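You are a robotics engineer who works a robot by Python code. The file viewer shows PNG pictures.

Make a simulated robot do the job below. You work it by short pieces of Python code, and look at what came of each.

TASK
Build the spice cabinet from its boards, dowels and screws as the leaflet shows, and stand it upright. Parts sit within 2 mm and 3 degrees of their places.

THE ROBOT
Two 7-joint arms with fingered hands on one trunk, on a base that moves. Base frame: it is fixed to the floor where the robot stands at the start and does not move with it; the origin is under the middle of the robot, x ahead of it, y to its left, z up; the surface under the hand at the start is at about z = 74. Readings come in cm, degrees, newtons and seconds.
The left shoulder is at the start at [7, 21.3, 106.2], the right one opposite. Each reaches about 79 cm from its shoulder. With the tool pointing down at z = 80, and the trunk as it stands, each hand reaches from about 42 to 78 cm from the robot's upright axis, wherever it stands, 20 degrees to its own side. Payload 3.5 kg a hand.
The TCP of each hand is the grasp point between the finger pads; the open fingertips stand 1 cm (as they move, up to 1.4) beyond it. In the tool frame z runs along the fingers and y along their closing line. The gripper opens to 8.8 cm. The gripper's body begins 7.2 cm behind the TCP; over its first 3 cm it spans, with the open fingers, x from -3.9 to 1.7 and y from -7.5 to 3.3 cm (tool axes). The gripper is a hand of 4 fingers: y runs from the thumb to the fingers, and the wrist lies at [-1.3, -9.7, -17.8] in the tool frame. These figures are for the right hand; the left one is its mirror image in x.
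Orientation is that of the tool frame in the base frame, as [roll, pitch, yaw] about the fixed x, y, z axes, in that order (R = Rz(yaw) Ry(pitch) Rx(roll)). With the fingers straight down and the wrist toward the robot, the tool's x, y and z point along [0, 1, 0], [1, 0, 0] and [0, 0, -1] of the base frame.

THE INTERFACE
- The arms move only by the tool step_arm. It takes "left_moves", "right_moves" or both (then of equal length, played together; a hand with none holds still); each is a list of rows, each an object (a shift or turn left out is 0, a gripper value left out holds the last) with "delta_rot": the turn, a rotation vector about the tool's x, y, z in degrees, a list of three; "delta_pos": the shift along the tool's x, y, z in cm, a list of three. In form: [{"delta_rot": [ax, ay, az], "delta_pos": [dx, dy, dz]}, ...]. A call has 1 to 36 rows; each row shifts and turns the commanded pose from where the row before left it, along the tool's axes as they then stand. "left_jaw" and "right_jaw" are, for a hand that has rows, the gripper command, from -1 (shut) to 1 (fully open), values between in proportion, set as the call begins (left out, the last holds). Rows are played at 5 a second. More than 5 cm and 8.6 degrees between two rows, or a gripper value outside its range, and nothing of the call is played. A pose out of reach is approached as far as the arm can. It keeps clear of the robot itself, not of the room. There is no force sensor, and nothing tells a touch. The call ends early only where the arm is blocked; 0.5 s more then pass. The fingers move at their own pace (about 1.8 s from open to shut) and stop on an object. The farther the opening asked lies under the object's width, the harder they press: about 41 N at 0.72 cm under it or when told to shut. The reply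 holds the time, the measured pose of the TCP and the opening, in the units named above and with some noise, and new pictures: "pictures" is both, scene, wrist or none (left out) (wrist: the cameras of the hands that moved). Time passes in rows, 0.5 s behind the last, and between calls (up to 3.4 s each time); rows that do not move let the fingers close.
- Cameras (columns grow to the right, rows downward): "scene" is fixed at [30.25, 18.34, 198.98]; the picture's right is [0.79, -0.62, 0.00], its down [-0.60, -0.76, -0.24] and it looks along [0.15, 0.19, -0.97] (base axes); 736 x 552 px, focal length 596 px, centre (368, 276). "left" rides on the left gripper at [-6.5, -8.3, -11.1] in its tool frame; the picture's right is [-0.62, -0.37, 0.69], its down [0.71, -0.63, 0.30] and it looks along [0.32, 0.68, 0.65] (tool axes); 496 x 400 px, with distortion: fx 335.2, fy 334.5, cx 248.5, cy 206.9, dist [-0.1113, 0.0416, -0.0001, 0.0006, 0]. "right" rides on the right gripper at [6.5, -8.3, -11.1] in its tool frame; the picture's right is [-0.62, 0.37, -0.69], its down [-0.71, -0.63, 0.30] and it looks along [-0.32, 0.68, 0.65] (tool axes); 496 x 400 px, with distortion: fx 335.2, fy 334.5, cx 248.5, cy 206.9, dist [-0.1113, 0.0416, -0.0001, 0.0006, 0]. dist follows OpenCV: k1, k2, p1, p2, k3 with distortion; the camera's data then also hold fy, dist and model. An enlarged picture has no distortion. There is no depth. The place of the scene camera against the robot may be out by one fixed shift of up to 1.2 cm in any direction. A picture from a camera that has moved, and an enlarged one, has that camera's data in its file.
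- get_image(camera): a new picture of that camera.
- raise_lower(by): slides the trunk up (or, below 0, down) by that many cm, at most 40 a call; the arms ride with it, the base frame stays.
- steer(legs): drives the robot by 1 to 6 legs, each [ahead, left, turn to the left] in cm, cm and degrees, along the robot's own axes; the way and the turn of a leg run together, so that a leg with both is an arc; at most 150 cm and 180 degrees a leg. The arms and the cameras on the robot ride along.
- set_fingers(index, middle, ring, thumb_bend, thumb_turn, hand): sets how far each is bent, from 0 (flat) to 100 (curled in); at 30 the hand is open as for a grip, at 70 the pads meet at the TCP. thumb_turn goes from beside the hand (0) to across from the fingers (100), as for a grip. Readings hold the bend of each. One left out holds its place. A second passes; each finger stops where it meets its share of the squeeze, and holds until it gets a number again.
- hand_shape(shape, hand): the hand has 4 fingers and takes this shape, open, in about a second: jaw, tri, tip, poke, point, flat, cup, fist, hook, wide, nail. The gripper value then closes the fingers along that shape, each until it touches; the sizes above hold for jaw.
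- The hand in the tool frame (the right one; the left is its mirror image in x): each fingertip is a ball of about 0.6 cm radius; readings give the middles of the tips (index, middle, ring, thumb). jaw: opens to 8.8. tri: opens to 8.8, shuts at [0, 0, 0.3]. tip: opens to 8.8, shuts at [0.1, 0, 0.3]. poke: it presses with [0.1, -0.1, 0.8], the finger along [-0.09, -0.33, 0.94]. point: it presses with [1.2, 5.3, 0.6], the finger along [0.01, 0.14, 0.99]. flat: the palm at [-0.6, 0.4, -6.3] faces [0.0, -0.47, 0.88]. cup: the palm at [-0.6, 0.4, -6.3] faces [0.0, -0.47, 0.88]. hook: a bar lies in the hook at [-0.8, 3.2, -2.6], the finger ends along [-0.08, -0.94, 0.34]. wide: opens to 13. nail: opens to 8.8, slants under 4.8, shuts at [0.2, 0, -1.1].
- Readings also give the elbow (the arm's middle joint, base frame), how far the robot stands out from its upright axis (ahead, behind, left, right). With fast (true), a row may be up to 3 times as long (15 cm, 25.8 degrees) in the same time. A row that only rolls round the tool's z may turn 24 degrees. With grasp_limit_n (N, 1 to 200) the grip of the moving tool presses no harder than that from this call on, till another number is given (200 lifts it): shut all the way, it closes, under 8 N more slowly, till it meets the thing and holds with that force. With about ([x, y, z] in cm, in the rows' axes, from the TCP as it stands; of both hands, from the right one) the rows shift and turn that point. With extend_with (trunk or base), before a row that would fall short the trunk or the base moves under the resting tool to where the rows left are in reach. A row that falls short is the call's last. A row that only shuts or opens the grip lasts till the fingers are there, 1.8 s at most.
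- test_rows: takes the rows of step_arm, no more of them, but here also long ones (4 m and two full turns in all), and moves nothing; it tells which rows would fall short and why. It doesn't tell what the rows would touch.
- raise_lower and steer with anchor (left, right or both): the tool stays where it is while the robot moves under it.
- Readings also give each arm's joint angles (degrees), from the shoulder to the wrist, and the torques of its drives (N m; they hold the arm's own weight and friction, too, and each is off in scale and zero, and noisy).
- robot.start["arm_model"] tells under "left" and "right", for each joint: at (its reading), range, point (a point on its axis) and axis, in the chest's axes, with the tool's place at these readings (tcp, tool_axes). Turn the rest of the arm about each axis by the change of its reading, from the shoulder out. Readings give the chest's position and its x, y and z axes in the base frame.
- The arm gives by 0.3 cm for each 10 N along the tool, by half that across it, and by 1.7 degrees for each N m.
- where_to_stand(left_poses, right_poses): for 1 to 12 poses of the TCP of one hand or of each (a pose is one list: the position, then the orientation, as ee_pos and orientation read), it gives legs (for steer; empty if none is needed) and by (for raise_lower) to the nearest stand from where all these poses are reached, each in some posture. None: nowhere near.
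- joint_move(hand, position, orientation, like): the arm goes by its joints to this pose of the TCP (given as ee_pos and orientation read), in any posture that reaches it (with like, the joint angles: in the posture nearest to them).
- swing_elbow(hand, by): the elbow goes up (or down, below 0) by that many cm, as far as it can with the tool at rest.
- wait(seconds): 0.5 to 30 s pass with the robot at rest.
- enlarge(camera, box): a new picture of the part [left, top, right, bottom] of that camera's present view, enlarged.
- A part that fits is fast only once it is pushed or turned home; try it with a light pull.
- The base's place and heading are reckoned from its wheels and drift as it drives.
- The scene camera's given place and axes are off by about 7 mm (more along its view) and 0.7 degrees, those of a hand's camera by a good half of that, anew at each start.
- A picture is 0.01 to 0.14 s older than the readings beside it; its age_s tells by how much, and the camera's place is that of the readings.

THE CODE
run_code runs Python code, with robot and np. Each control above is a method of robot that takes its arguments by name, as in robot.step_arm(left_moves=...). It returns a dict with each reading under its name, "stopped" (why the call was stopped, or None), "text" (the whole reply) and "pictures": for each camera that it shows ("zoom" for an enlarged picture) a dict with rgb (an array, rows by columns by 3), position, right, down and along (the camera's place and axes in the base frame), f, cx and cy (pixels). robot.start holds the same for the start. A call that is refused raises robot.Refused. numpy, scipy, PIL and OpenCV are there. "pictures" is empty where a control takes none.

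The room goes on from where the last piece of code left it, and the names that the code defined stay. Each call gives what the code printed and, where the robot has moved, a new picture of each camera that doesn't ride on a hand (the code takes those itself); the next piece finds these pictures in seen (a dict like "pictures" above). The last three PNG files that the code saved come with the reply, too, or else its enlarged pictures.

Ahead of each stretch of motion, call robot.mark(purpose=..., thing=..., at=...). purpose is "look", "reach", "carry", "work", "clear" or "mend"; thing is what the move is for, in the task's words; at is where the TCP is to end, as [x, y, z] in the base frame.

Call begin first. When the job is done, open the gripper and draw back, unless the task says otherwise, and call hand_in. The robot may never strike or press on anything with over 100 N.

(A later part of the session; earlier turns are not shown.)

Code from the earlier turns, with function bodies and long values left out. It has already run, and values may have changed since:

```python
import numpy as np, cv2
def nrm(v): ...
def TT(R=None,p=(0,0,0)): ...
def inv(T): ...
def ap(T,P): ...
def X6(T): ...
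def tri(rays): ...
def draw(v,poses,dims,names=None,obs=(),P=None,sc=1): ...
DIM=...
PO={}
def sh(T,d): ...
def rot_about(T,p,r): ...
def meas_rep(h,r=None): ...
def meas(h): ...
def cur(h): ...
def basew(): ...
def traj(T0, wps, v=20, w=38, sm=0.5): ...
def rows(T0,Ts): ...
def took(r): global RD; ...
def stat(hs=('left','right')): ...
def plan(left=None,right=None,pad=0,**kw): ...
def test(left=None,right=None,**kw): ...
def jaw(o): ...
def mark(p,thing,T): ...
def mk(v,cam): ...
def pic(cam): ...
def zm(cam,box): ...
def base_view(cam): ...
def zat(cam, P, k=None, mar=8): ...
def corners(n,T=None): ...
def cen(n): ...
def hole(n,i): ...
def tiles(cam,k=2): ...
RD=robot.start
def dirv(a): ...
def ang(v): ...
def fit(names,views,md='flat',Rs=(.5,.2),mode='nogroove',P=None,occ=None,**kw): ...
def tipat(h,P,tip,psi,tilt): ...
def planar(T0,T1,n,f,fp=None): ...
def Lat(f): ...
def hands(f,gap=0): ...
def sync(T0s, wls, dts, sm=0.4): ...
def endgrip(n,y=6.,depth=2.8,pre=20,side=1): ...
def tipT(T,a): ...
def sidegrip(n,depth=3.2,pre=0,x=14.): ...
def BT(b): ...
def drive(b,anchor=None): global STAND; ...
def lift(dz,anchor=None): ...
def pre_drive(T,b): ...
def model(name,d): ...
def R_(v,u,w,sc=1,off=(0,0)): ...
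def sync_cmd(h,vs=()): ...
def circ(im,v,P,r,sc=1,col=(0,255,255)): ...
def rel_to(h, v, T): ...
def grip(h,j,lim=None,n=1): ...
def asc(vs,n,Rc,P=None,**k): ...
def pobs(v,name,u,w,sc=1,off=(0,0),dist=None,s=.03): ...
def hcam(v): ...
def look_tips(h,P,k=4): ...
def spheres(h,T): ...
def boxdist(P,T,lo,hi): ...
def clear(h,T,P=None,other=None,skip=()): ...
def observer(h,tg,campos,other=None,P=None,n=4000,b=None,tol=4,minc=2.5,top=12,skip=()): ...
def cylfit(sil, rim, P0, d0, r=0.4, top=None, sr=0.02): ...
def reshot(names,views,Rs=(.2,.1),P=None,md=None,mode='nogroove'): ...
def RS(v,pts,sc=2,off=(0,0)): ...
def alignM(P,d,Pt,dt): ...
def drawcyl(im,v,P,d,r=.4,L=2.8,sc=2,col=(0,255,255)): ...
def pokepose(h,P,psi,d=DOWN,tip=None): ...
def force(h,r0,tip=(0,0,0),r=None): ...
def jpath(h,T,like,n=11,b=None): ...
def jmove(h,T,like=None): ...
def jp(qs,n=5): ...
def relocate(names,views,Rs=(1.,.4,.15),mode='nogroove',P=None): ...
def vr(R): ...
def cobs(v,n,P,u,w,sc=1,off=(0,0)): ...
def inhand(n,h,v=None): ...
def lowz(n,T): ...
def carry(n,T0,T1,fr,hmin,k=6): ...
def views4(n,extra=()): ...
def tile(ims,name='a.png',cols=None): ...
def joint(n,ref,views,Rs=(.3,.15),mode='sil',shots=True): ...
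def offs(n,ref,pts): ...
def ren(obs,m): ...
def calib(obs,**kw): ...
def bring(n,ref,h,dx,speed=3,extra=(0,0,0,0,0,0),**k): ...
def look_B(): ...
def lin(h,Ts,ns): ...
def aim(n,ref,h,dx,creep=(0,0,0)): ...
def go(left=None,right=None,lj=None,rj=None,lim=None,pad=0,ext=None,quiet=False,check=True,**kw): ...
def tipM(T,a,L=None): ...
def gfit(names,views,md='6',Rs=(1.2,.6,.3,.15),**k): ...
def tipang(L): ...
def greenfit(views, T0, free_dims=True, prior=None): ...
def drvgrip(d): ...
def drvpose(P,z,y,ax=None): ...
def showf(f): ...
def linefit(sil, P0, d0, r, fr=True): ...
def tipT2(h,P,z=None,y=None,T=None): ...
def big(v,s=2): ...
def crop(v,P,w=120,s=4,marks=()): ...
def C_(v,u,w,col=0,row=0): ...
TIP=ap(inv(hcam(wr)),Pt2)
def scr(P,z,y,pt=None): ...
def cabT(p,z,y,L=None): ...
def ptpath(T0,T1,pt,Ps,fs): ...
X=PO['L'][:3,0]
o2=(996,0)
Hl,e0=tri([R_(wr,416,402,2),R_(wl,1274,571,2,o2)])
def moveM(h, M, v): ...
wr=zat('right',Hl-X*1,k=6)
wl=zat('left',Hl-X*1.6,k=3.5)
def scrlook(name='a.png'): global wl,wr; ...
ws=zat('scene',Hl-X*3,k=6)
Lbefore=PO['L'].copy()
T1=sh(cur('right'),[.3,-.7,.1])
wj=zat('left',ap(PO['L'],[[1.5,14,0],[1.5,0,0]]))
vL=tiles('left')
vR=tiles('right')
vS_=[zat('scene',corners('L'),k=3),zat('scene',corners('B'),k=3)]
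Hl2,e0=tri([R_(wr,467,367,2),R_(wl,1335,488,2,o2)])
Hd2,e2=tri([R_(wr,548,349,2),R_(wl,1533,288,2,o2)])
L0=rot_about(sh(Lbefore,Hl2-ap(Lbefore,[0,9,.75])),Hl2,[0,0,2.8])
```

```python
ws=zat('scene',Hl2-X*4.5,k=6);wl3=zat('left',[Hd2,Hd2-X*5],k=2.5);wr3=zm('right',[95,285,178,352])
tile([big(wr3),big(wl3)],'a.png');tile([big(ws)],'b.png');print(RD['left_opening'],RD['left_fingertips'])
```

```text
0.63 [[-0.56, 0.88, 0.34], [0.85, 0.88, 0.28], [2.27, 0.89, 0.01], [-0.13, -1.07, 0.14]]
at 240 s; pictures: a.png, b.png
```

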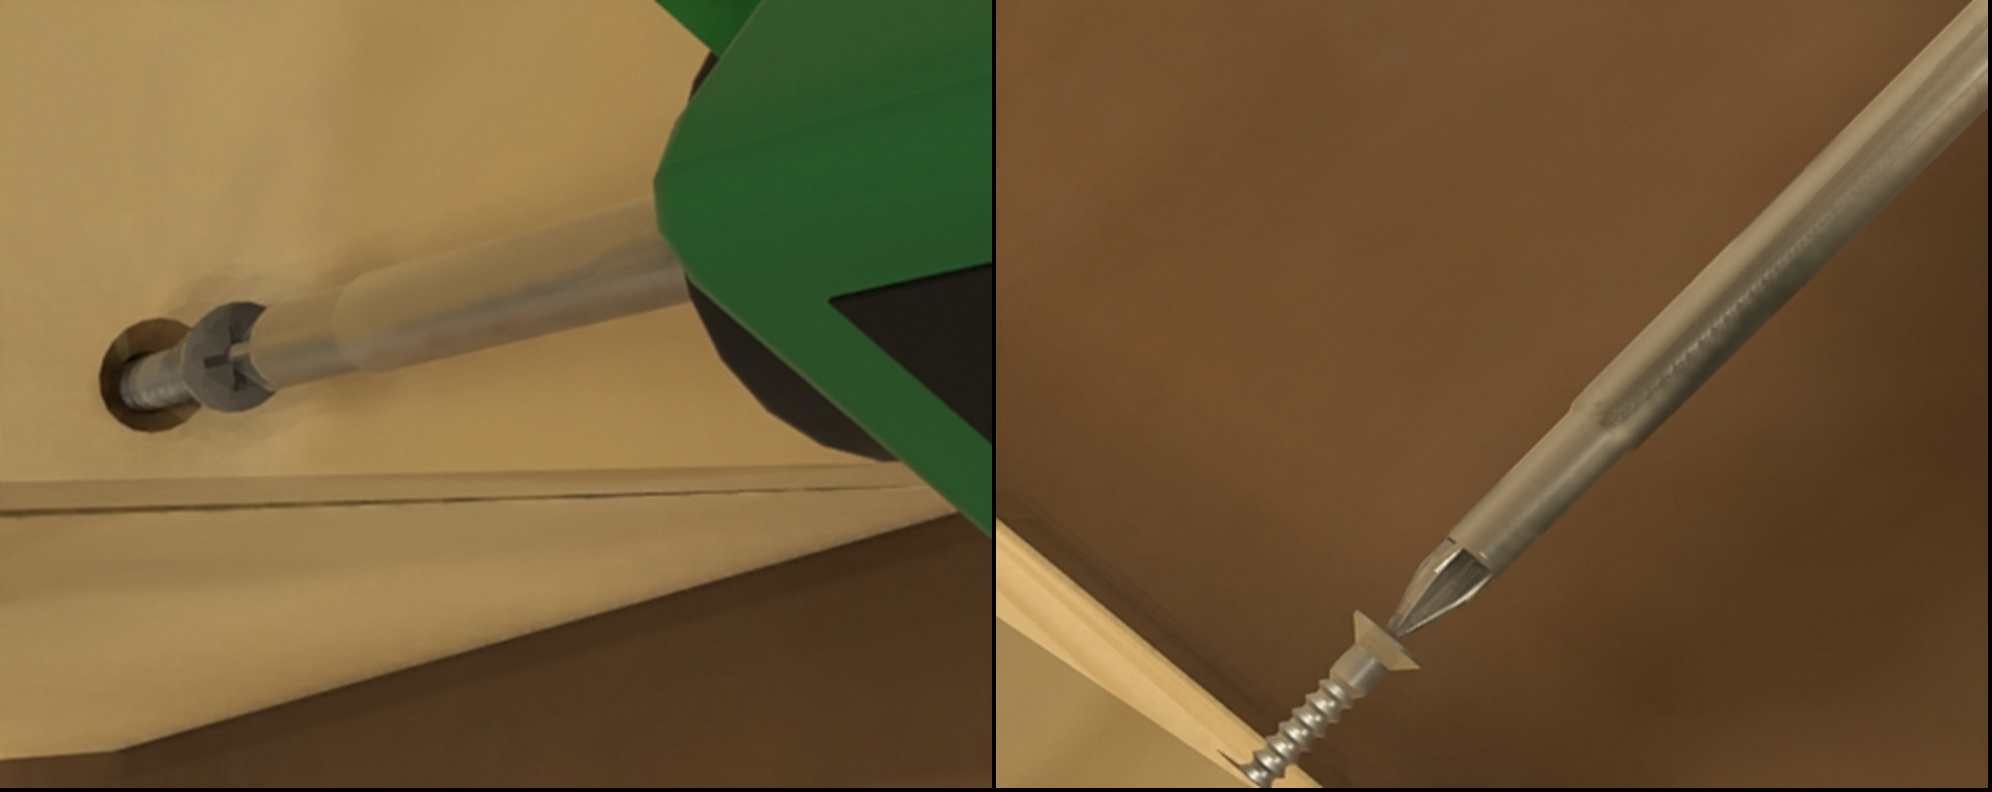

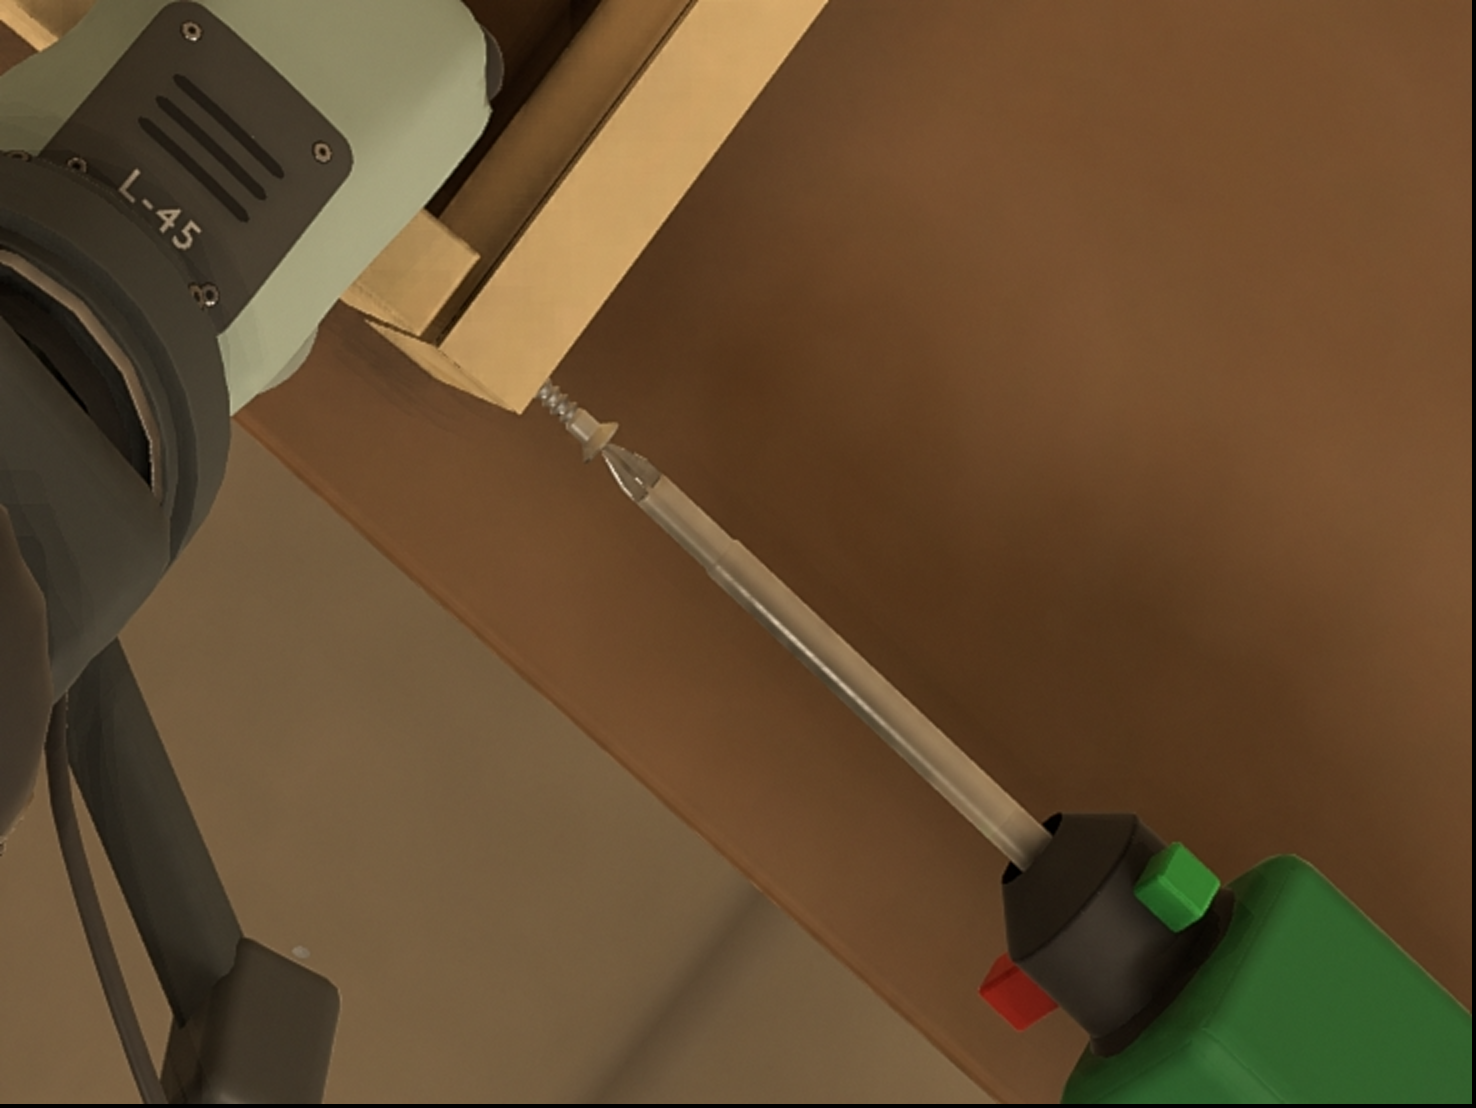

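```python
X=PO['L'][:3,0]
sil=RS(wl3,[(1580,398),(1973,2),(1637,445),(1986,111)],off=o2)+RS(wr3,[(370,273),(652,194),(385,371),(690,299)])
P,d,r,res=linefit(sil,Hd2,X,.32);print(P,d,r,res,X)
def planen(v,a,b,sc=2,off=(0,0)):
    return nrm(np.cross(R_(v,*a,sc,off)[1],R_(v,*b,sc,off)[1]))
n1=planen(ws,(724,556),(1036,850));n2=planen(wr3,(377,322),(671,247));n3=planen(wl3,(1608,421),(1986,48),2,o2)
for a,b in((n1,n2),(n1,n3),(n2,n3)): k=nrm(np.cross(a,b));print(k*np.sign(k[1]),np.degrees(np.arccos(abs(a@b))))
Bt,e=tri([(P,d),R_(wl3,1396,632,2,o2)]);print(Bt,e,ap(inv(PO['L']),[Bt,Hd2]).round(2),ap(inv(hcam(wr3)),Bt),hcam(wr3)[:3,:3].T@d)
```

```text
[38.00259807 -0.84345279 82.35051167] [ 0.08583338  0.9725545  -0.21626462] 0.3091715444900416 [ 0.011 -0.28  -0.001  0.32   0.036 -0.045  0.001 -0.041 -0.   ] [-3.55699847e-02  9.99367012e-01  5.92840453e-04]
[0.03342413 0.99940956 0.00795982] 11.668808248230466
[0.03255898 0.99908124 0.02786719] 32.534995892562115
[0.02606398 0.99897046 0.0371306 ] 20.869662012057006
[38.08863781 -0.9573537  82.44421892] [0.11775679498537424, 0.11775679498539758] [[-1.89  8.53  0.8 ]
 [-1.77  9.01  0.62]] [-1.92807331  0.59196591 16.47173221] [-0.1948287   0.18891763  0.96247177]
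at 240 s; pictures: none, as the robot has not moved
```

```python
M=alignM(Hd2,nrm([.033,1,.025]),Hd2+PO['L'][:3,2]*.08,X);T1=moveM('right',M,wr3)
rR0=RD;rL0=RD
mark('work','screw into the bottom',sh(T1,X*2.5))
go(right=lin('right',[sh(T1,X*.15),sh(T1,X*.75)],[4,3]))
Tc0=T1;Tm0=meas('right')@inv(cur('right'))@T1;Hl=Hl2
def scrlook(name='a.png'):
    global wr,wl
    print('F right',force('right',rR0,TIP),'left',force('left',rL0),'adv %.2f cmd %.2f'%((meas('right')[:3,3]-Tm0[:3,3])@X,(cur('right')[:3,3]-Tc0[:3,3])@X))
    wl=zat('left',Hl+X*.1,k=3);wr=zat('right',Hl-X*1,k=6);tile([big(wr),big(wl)],name)
scrlook()
```

```text
right t 241 p [ 39.02 -16.9   84.18] dp [-0.76  0.01  0.21] dr [ 0.39 -0.   -0.25] open 2.79 q [92, 58, 37, 95, -29, -22, 19] elb [ 13. -45. 108.]
F right [ 0.2  2.1 -0.2] left [ 0.8  0.  -0.9] adv 0.75 cmd 0.75
at 241 s; pictures: scene, a.png
```

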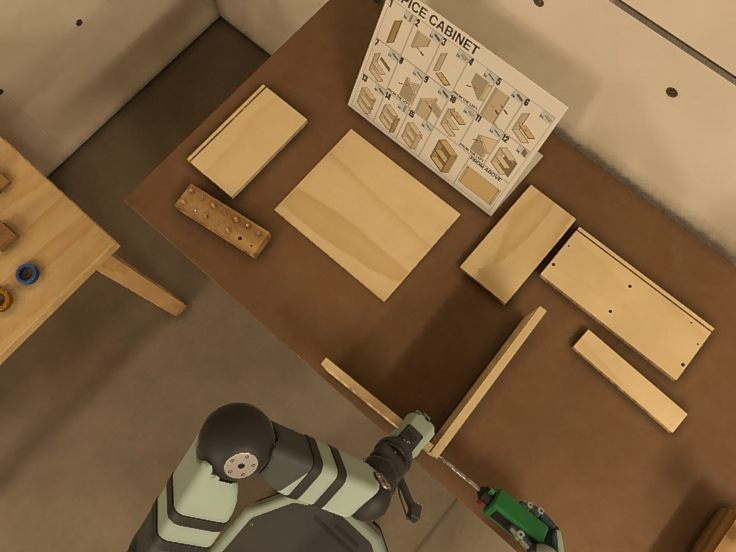

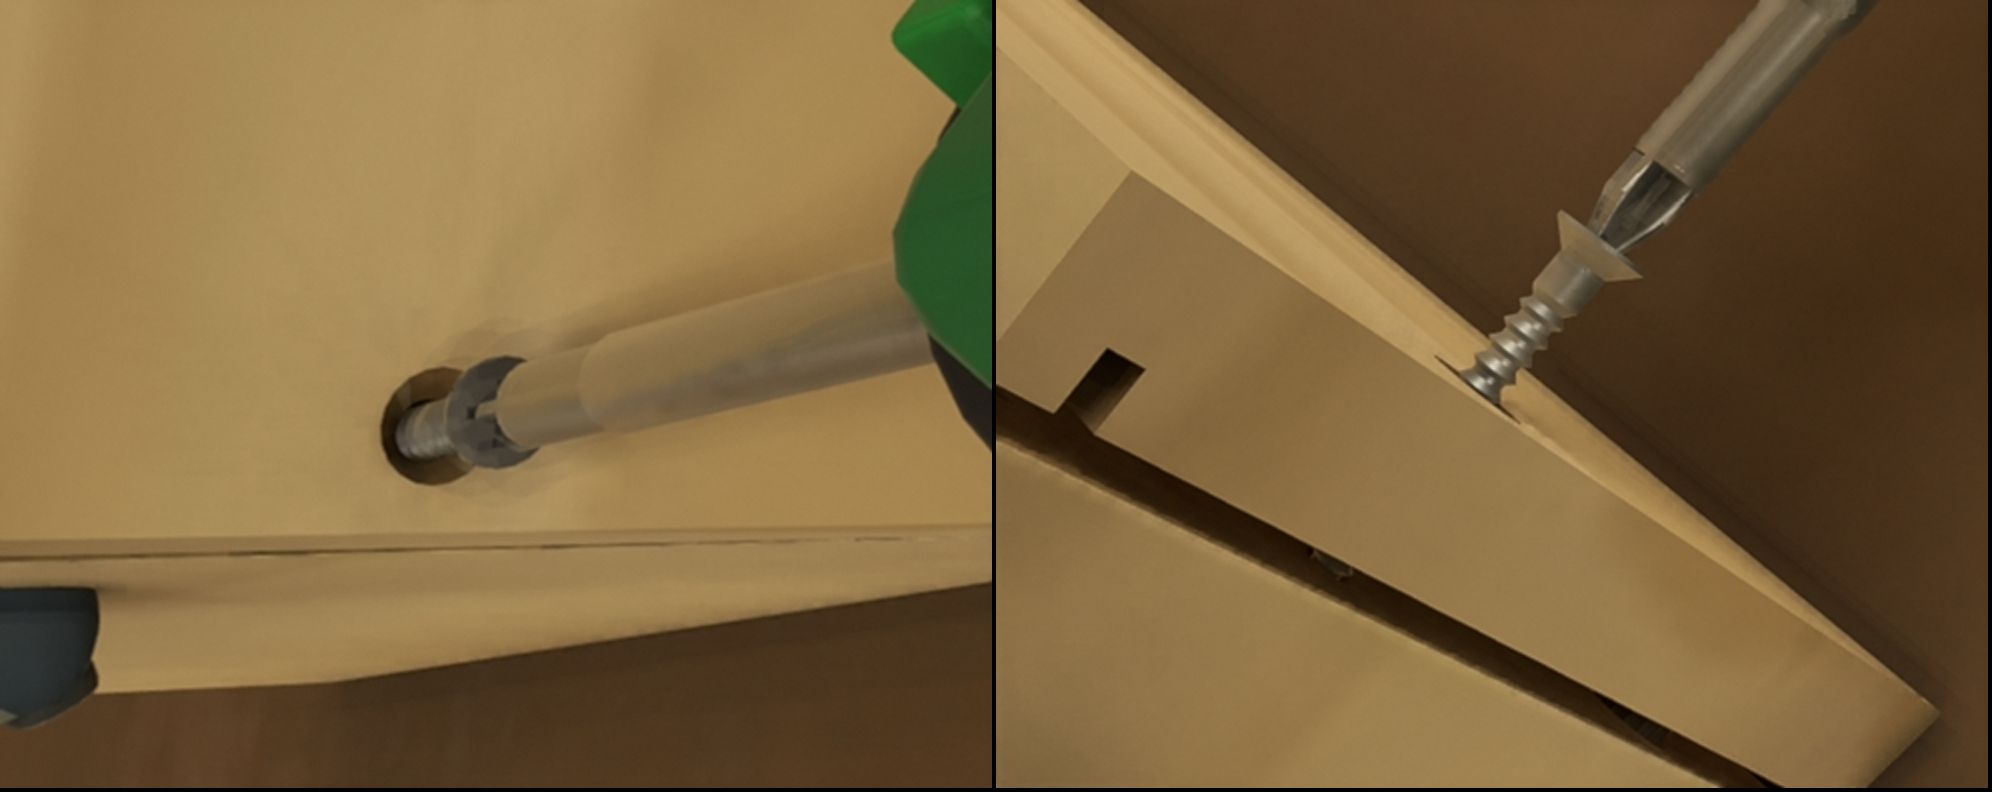

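```python
TL0=cur('left')
go(right=lin('right',[sh(Tc0,X*1.65)],[4]),left=lin('left',[sh(TL0,-X*.45)],[4]),pad=2)
scrlook()
```

```text
left t 243 p [37.74  5.93 84.63] dp [-0.36  0.4   0.35] dr [ 0.49 -0.22  0.03] open 0.59 q [121, 9, 48, 113, 51, 22, 7] elb [ 21.  24. 124.]
right t 243 p [ 39.33 -16.44  83.92] dp [-0.42 -0.43 -0.05] dr [-0.01 -0.1  -0.43] open 2.79 q [92, 57, 37, 95, -29, -21, 19] elb [ 13. -45. 108.]
F right [-0.3 14.1 -1. ] left [-0.3 -9.5 -0.6] adv 1.20 cmd 1.65
at 244 s; pictures: scene, a.png
```

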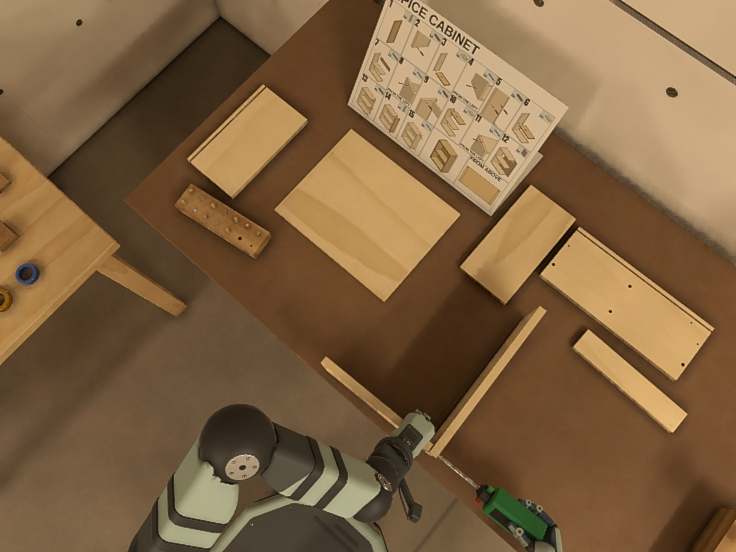

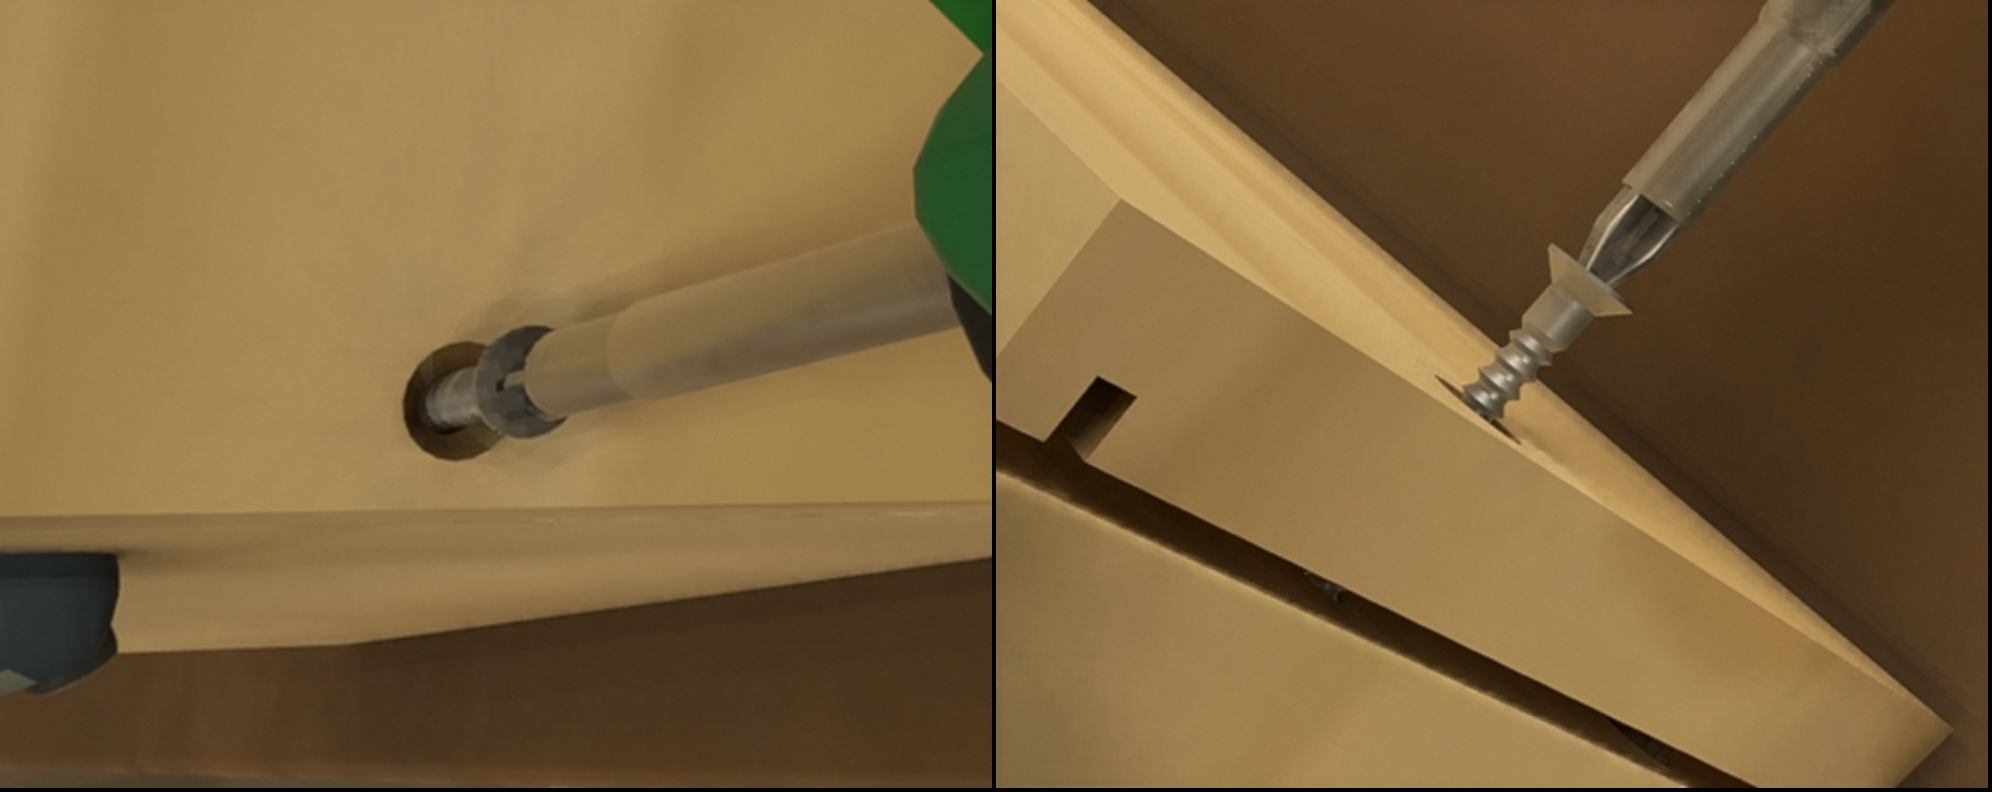

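```python
Hd=Hl-X*1.4
a1=zat('left',Hd,k=6);a2=zat('left',Hd,k=6);a3=zat('left',Hd,k=6)
s1=zat('scene',meas('right')[:3,3]+X*3,k=6);r1=zm('right',[140,180,390,380])
tile([a1,a2,a3],'a.png');tile([s1,big(r1)],'b.png')
```

```text
at 246 s; pictures: a.png, b.png
```

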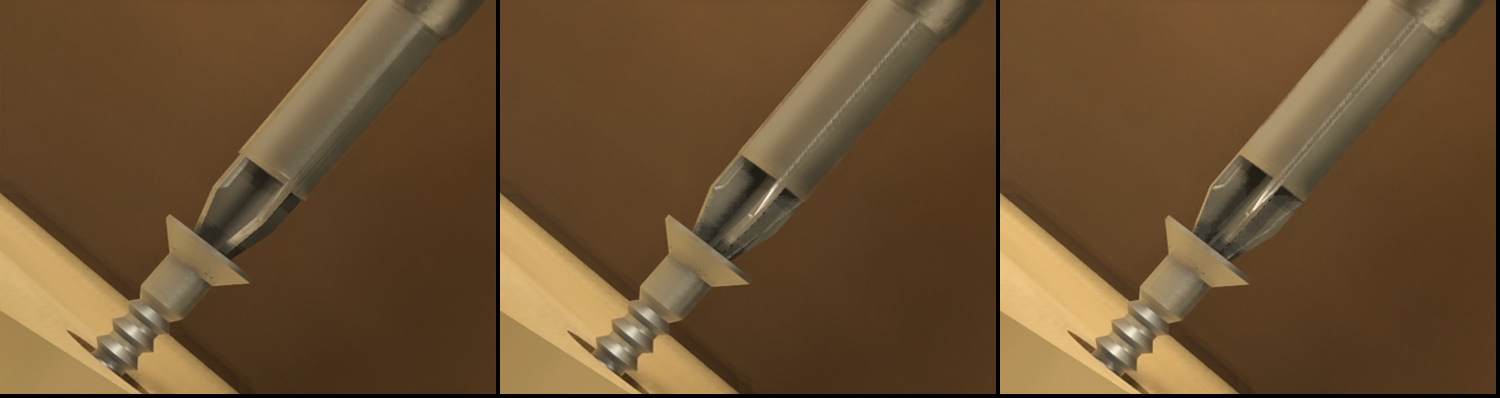

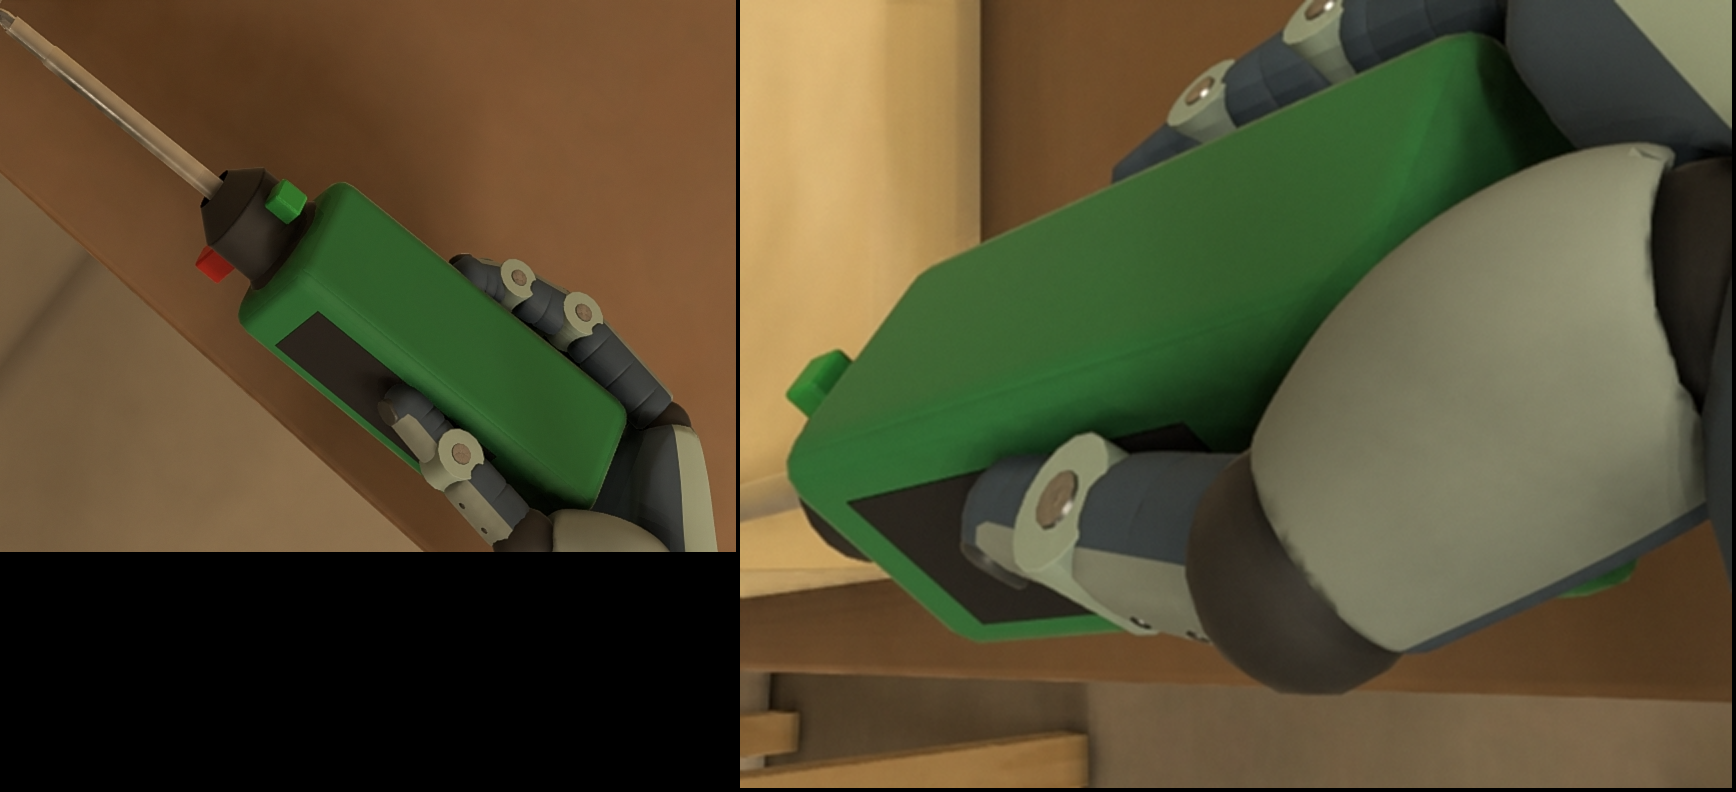

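```python
bx=[100,298,141,331]
seq=[robot.enlarge(camera='right',box=bx) for i in range(6)]
print([(s.get('time_s'),s['pictures']['zoom'].get('age_s')) for s in seq]);print(seq[0]['text'][:400])
tile([s['pictures']['zoom']['rgb'] for s in seq],'a.png',3)
print(rR0['right_joint torques'],RD['right_joint torques'])
rw=took(robot.wait(seconds=.5));print(rw['right_joint torques'],force('right',rR0,TIP),force('left',rL0))
mark('mend','screw into the bottom',sh(Tc0,X*1.0))
go(right=lin('right',[sh(Tc0,X*1.05)],[2]),left=lin('left',[sh(TL0,-X*.1)],[2]))
scrlook('b.png')
```

```text
[(None, 0.089), (None, 0.089), (None, 0.089), (None, 0.089), (None, 0.089), (None, 0.089)]
11.02 times; it has an f, cx and cy of its own
[8.76, -0.35, 5.87, 0.9, -2.79, -0.54, 0.1] [9.24, -5.56, 7.35, 5.98, -2.78, -1.73, 0.09]
[9.15, -4.1, 6.86, 4.72, -2.72, -1.59, 0.12] [-0.8  9.9 -0.6] [-0.3 -9.2 -0.5]
left t 248 p [37.71  5.91 84.64] dp [-0.38  0.03  0.36] dr [ 0.09 -0.4  -0.17] open 0.59 q [121, 10, 48, 113, 50, 22, 7] elb [ 21.  24. 124.]
right t 248 p [ 39.24 -16.35  84.06] dp [-0.53  0.26  0.09] dr [ 0.1  -0.1  -0.06] open 2.78 q [92, 57, 37, 95, -29, -22, 19] elb [ 13. -45. 108.]
F right [-0.1  0.9 -0.3] left [-0.7 -1.9 -0.1] adv 1.29 cmd 1.05
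at 248 s; pictures: scene, a.png, b.png
```

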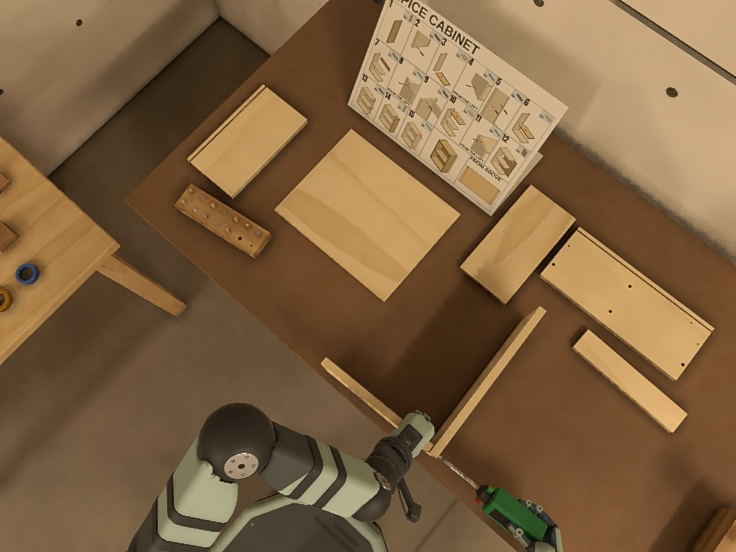

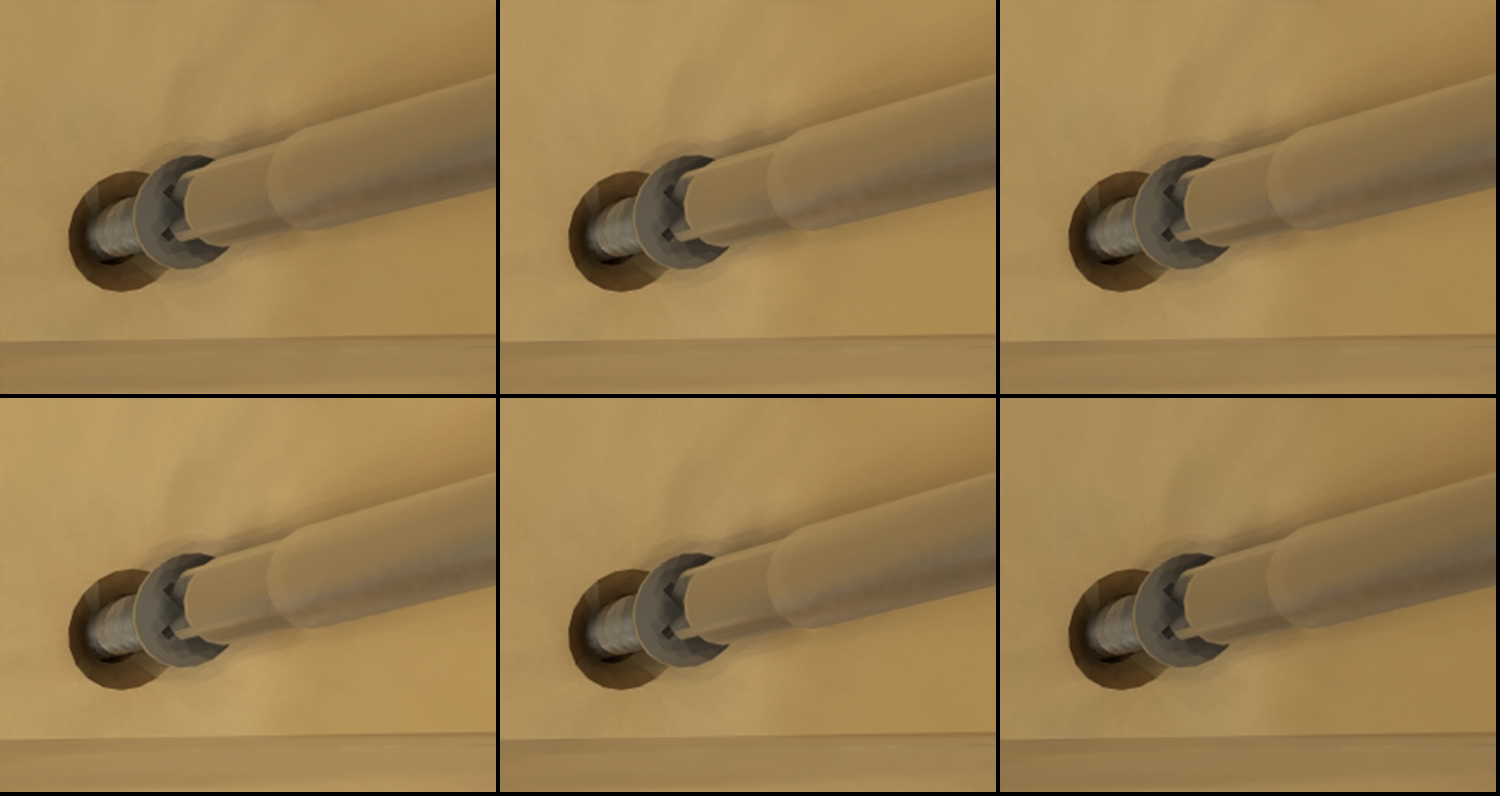

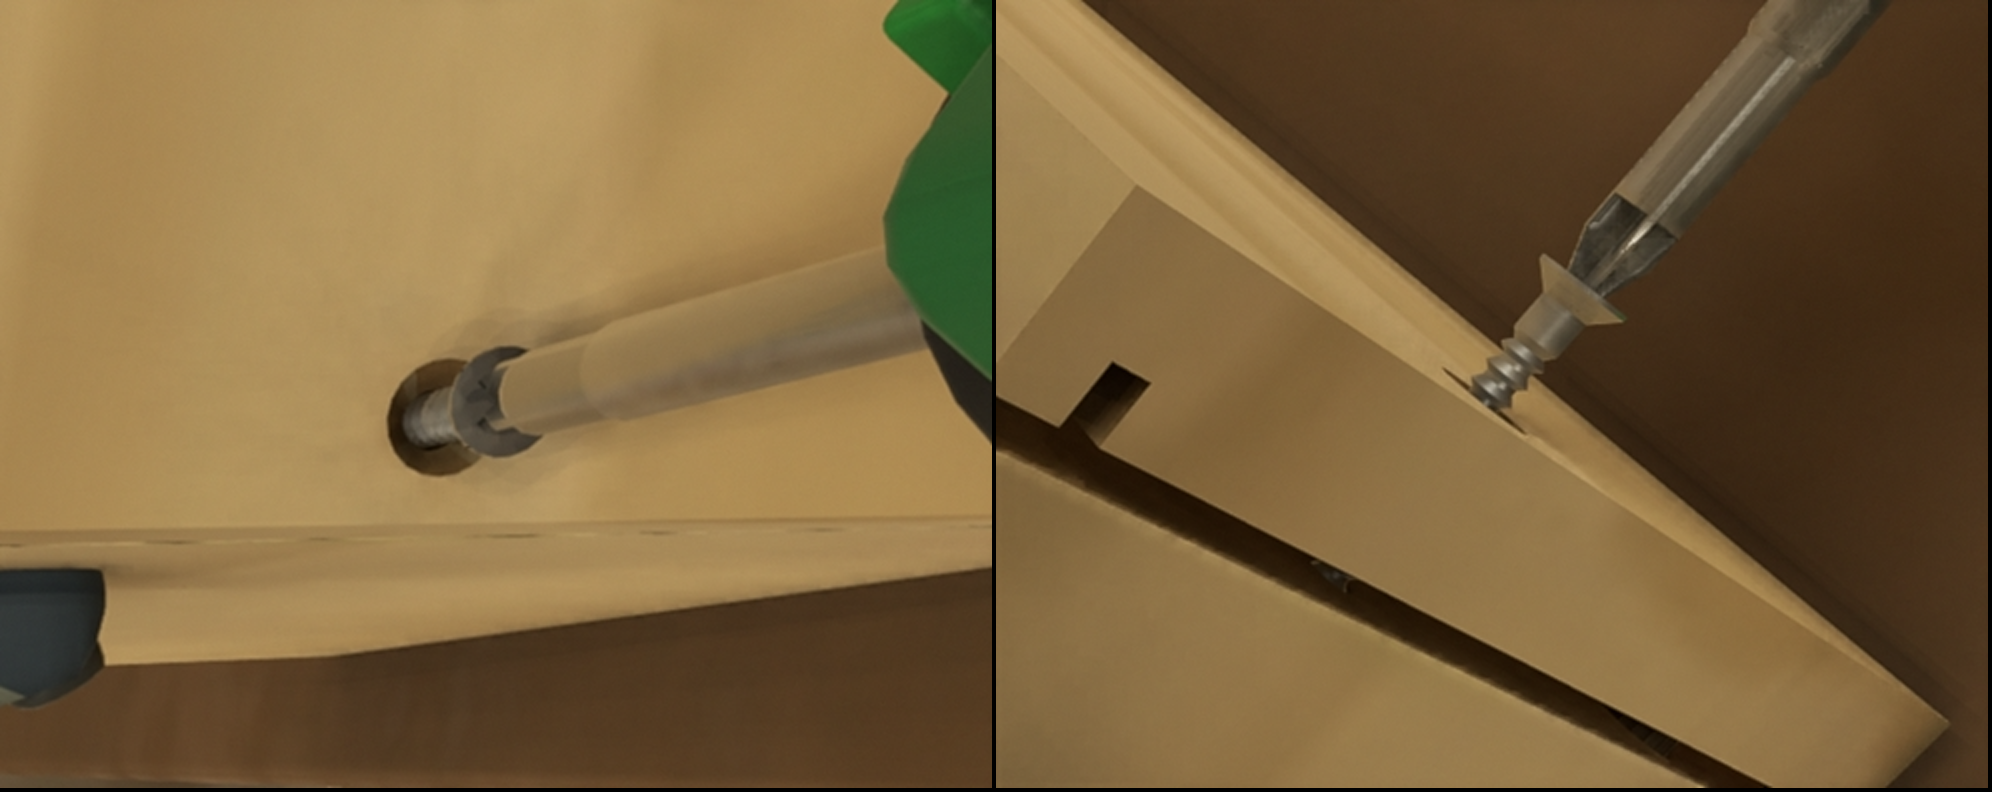

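```python
mark('work','screw into the bottom',sh(Tc0,X*2.7))
go(right=lin('right',[sh(Tc0,X*2.2),sh(Tc0,X*2.9)],[4,7]),left=lin('left',[sh(TL0,-X*.8)],[4]))
print(RD['right_joint torques'])
scrlook()
```

```text
left t 250 p [37.78  5.96 84.64] dp [-0.34  0.78  0.36] dr [ 0.89 -0.32  0.33] open 0.55 q [121, 9, 48, 113, 51, 21, 7] elb [ 21.  24. 124.]
right t 250 p [ 39.34 -15.59  84.09] dp [-0.36 -0.83  0.12] dr [ 0.04 -0.4  -0.55] open 2.78 q [92, 56, 37, 95, -30, -20, 19] elb [ 13. -45. 108.]
[8.46, -8.2, 7.96, 8.65, -2.88, -2.65, 0.12]
F right [-1.5 20.3 -1. ] left [ -1.8 -15.   -0.2] adv 2.05 cmd 2.90
at 251 s; pictures: scene, a.png
```

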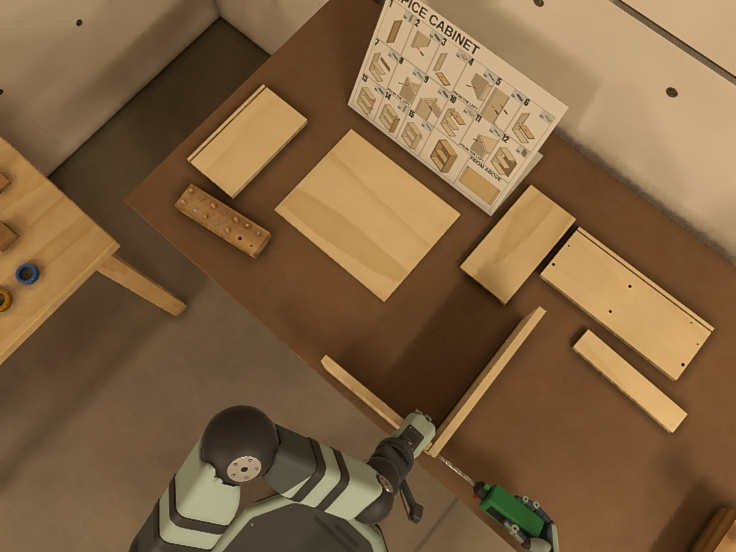

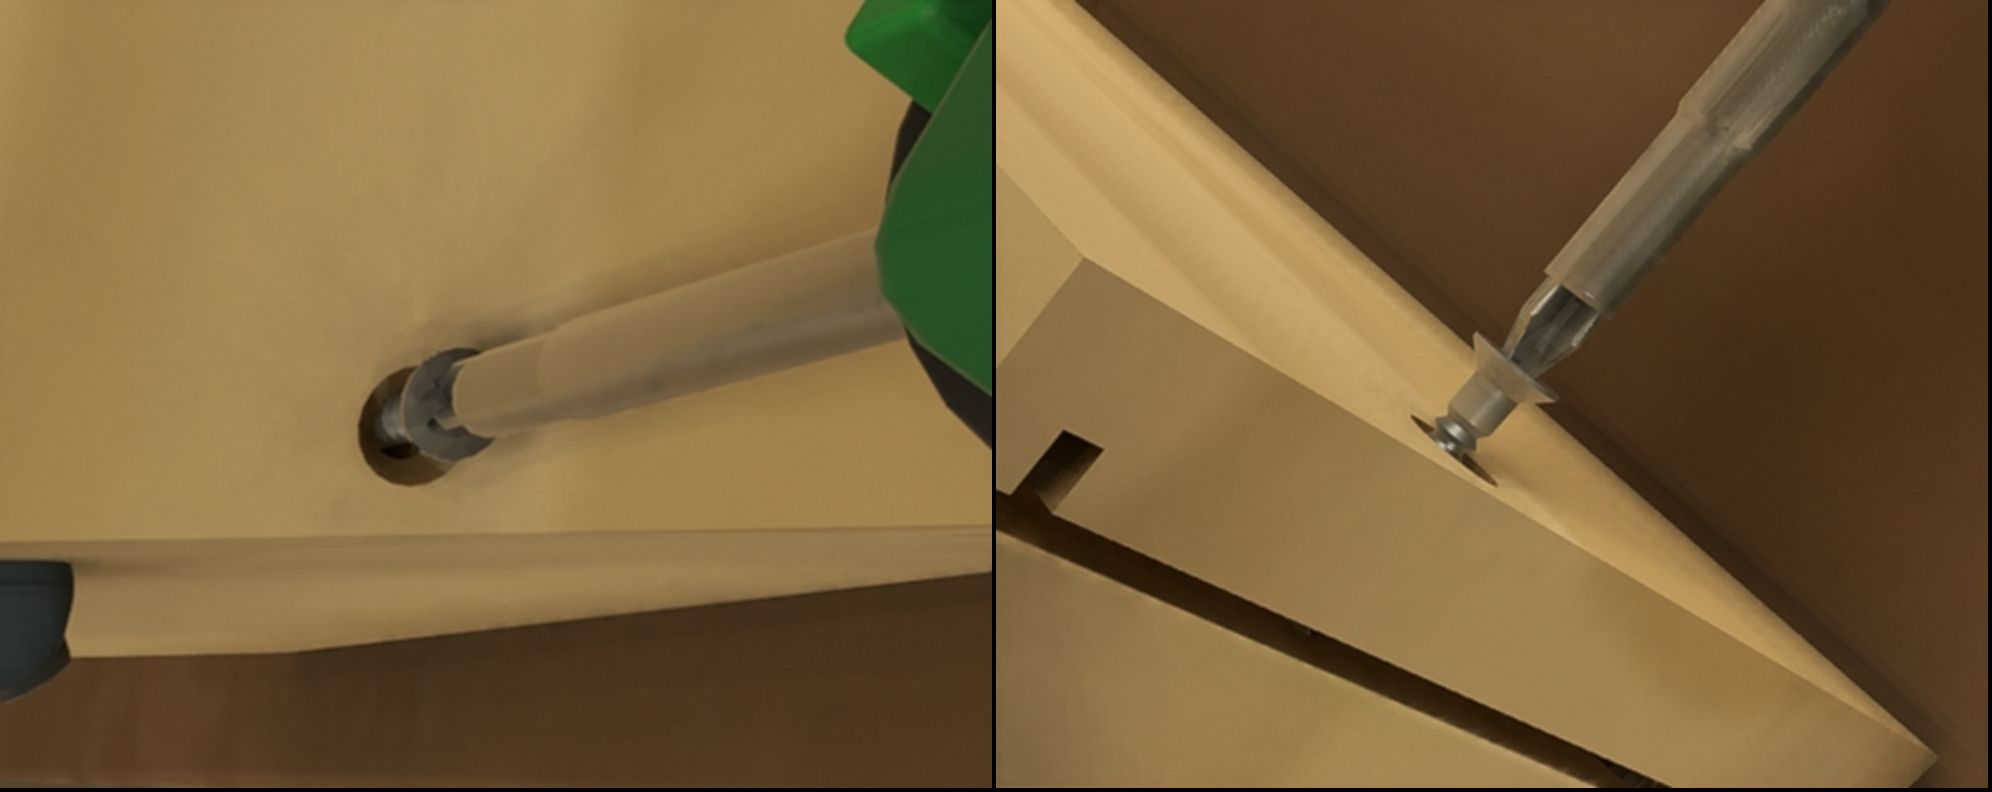

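```python
go(right=lin('right',[sh(Tc0,X*3.3),sh(Tc0,X*3.9)],[3,12]))
print(RD['right_joint torques'])
scrlook()
```

```text
right t 257 p [ 39.23 -14.54  84.04] dp [-0.43 -0.78  0.07] dr [ 0.1  -0.7  -0.36] open 2.77 q [92, 55, 38, 96, -30, -18, 19] elb [ 14. -44. 108.]
[9.09, -7.97, 7.71, 9.76, -2.63, -2.6, 0.14]
F right [-1.4 21.9 -1.7] left [ -0.8 -17.4  -0. ] adv 3.10 cmd 3.90
at 258 s; pictures: scene, a.png
```

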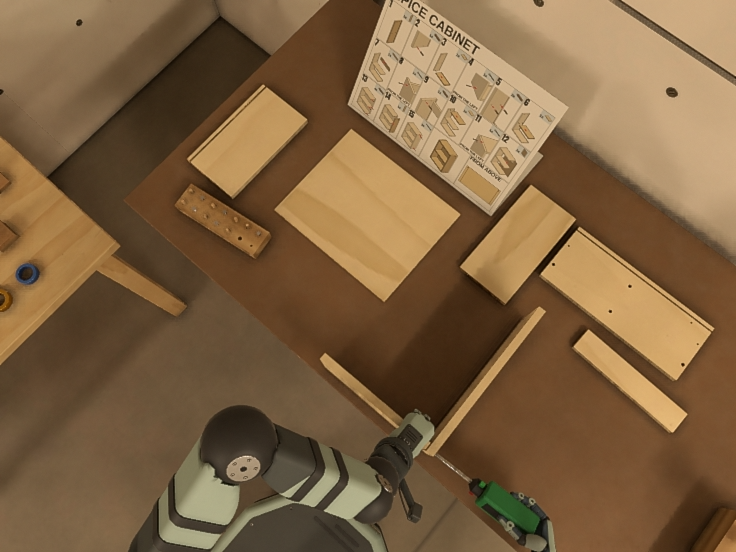

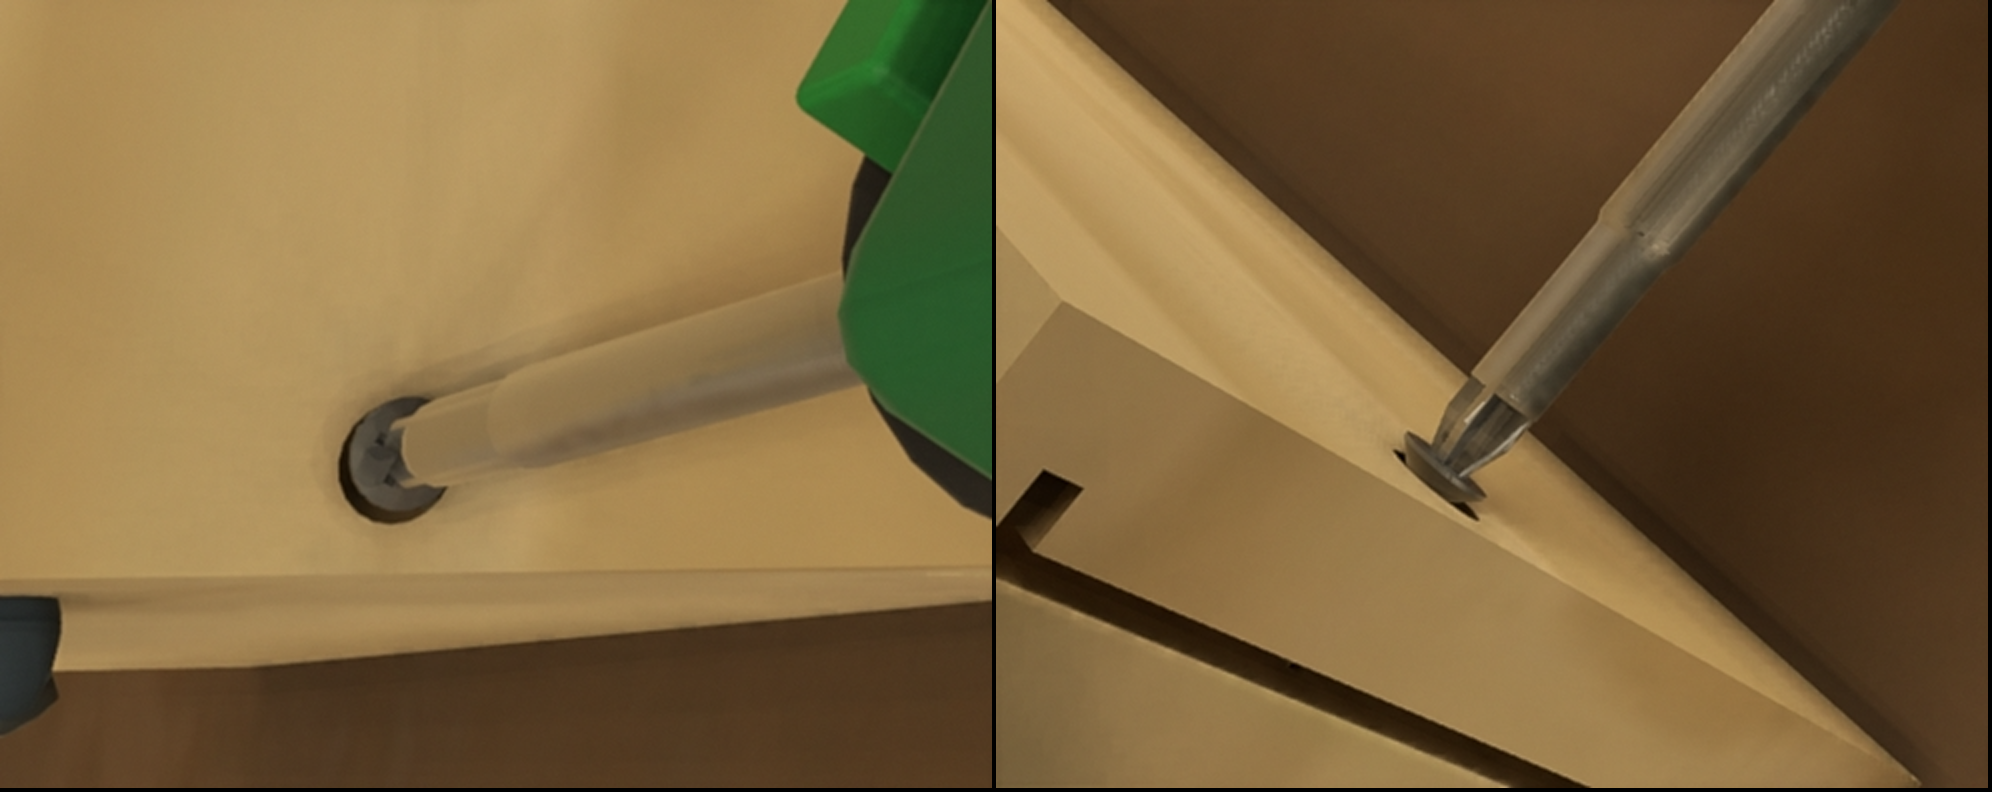

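```python
go(right=lin('right',[sh(Tc0,X*4.3)],[5]),pad=3)
print(RD['right_joint torques'])
scrlook()
```

```text
right t 261 p [ 39.22 -14.29  84.08] dp [-0.43 -0.93  0.11] dr [-0.01 -0.8  -0.33] open 2.77 q [92, 55, 38, 96, -30, -18, 18] elb [ 13. -44. 108.]
[8.6, -8.73, 8.05, 9.83, -2.62, -2.81, 0.2]
F right [-1.6 22.9 -1.6] left [  0.  -18.5  -0.5] adv 3.35 cmd 4.30
at 262 s; pictures: scene, a.png
```

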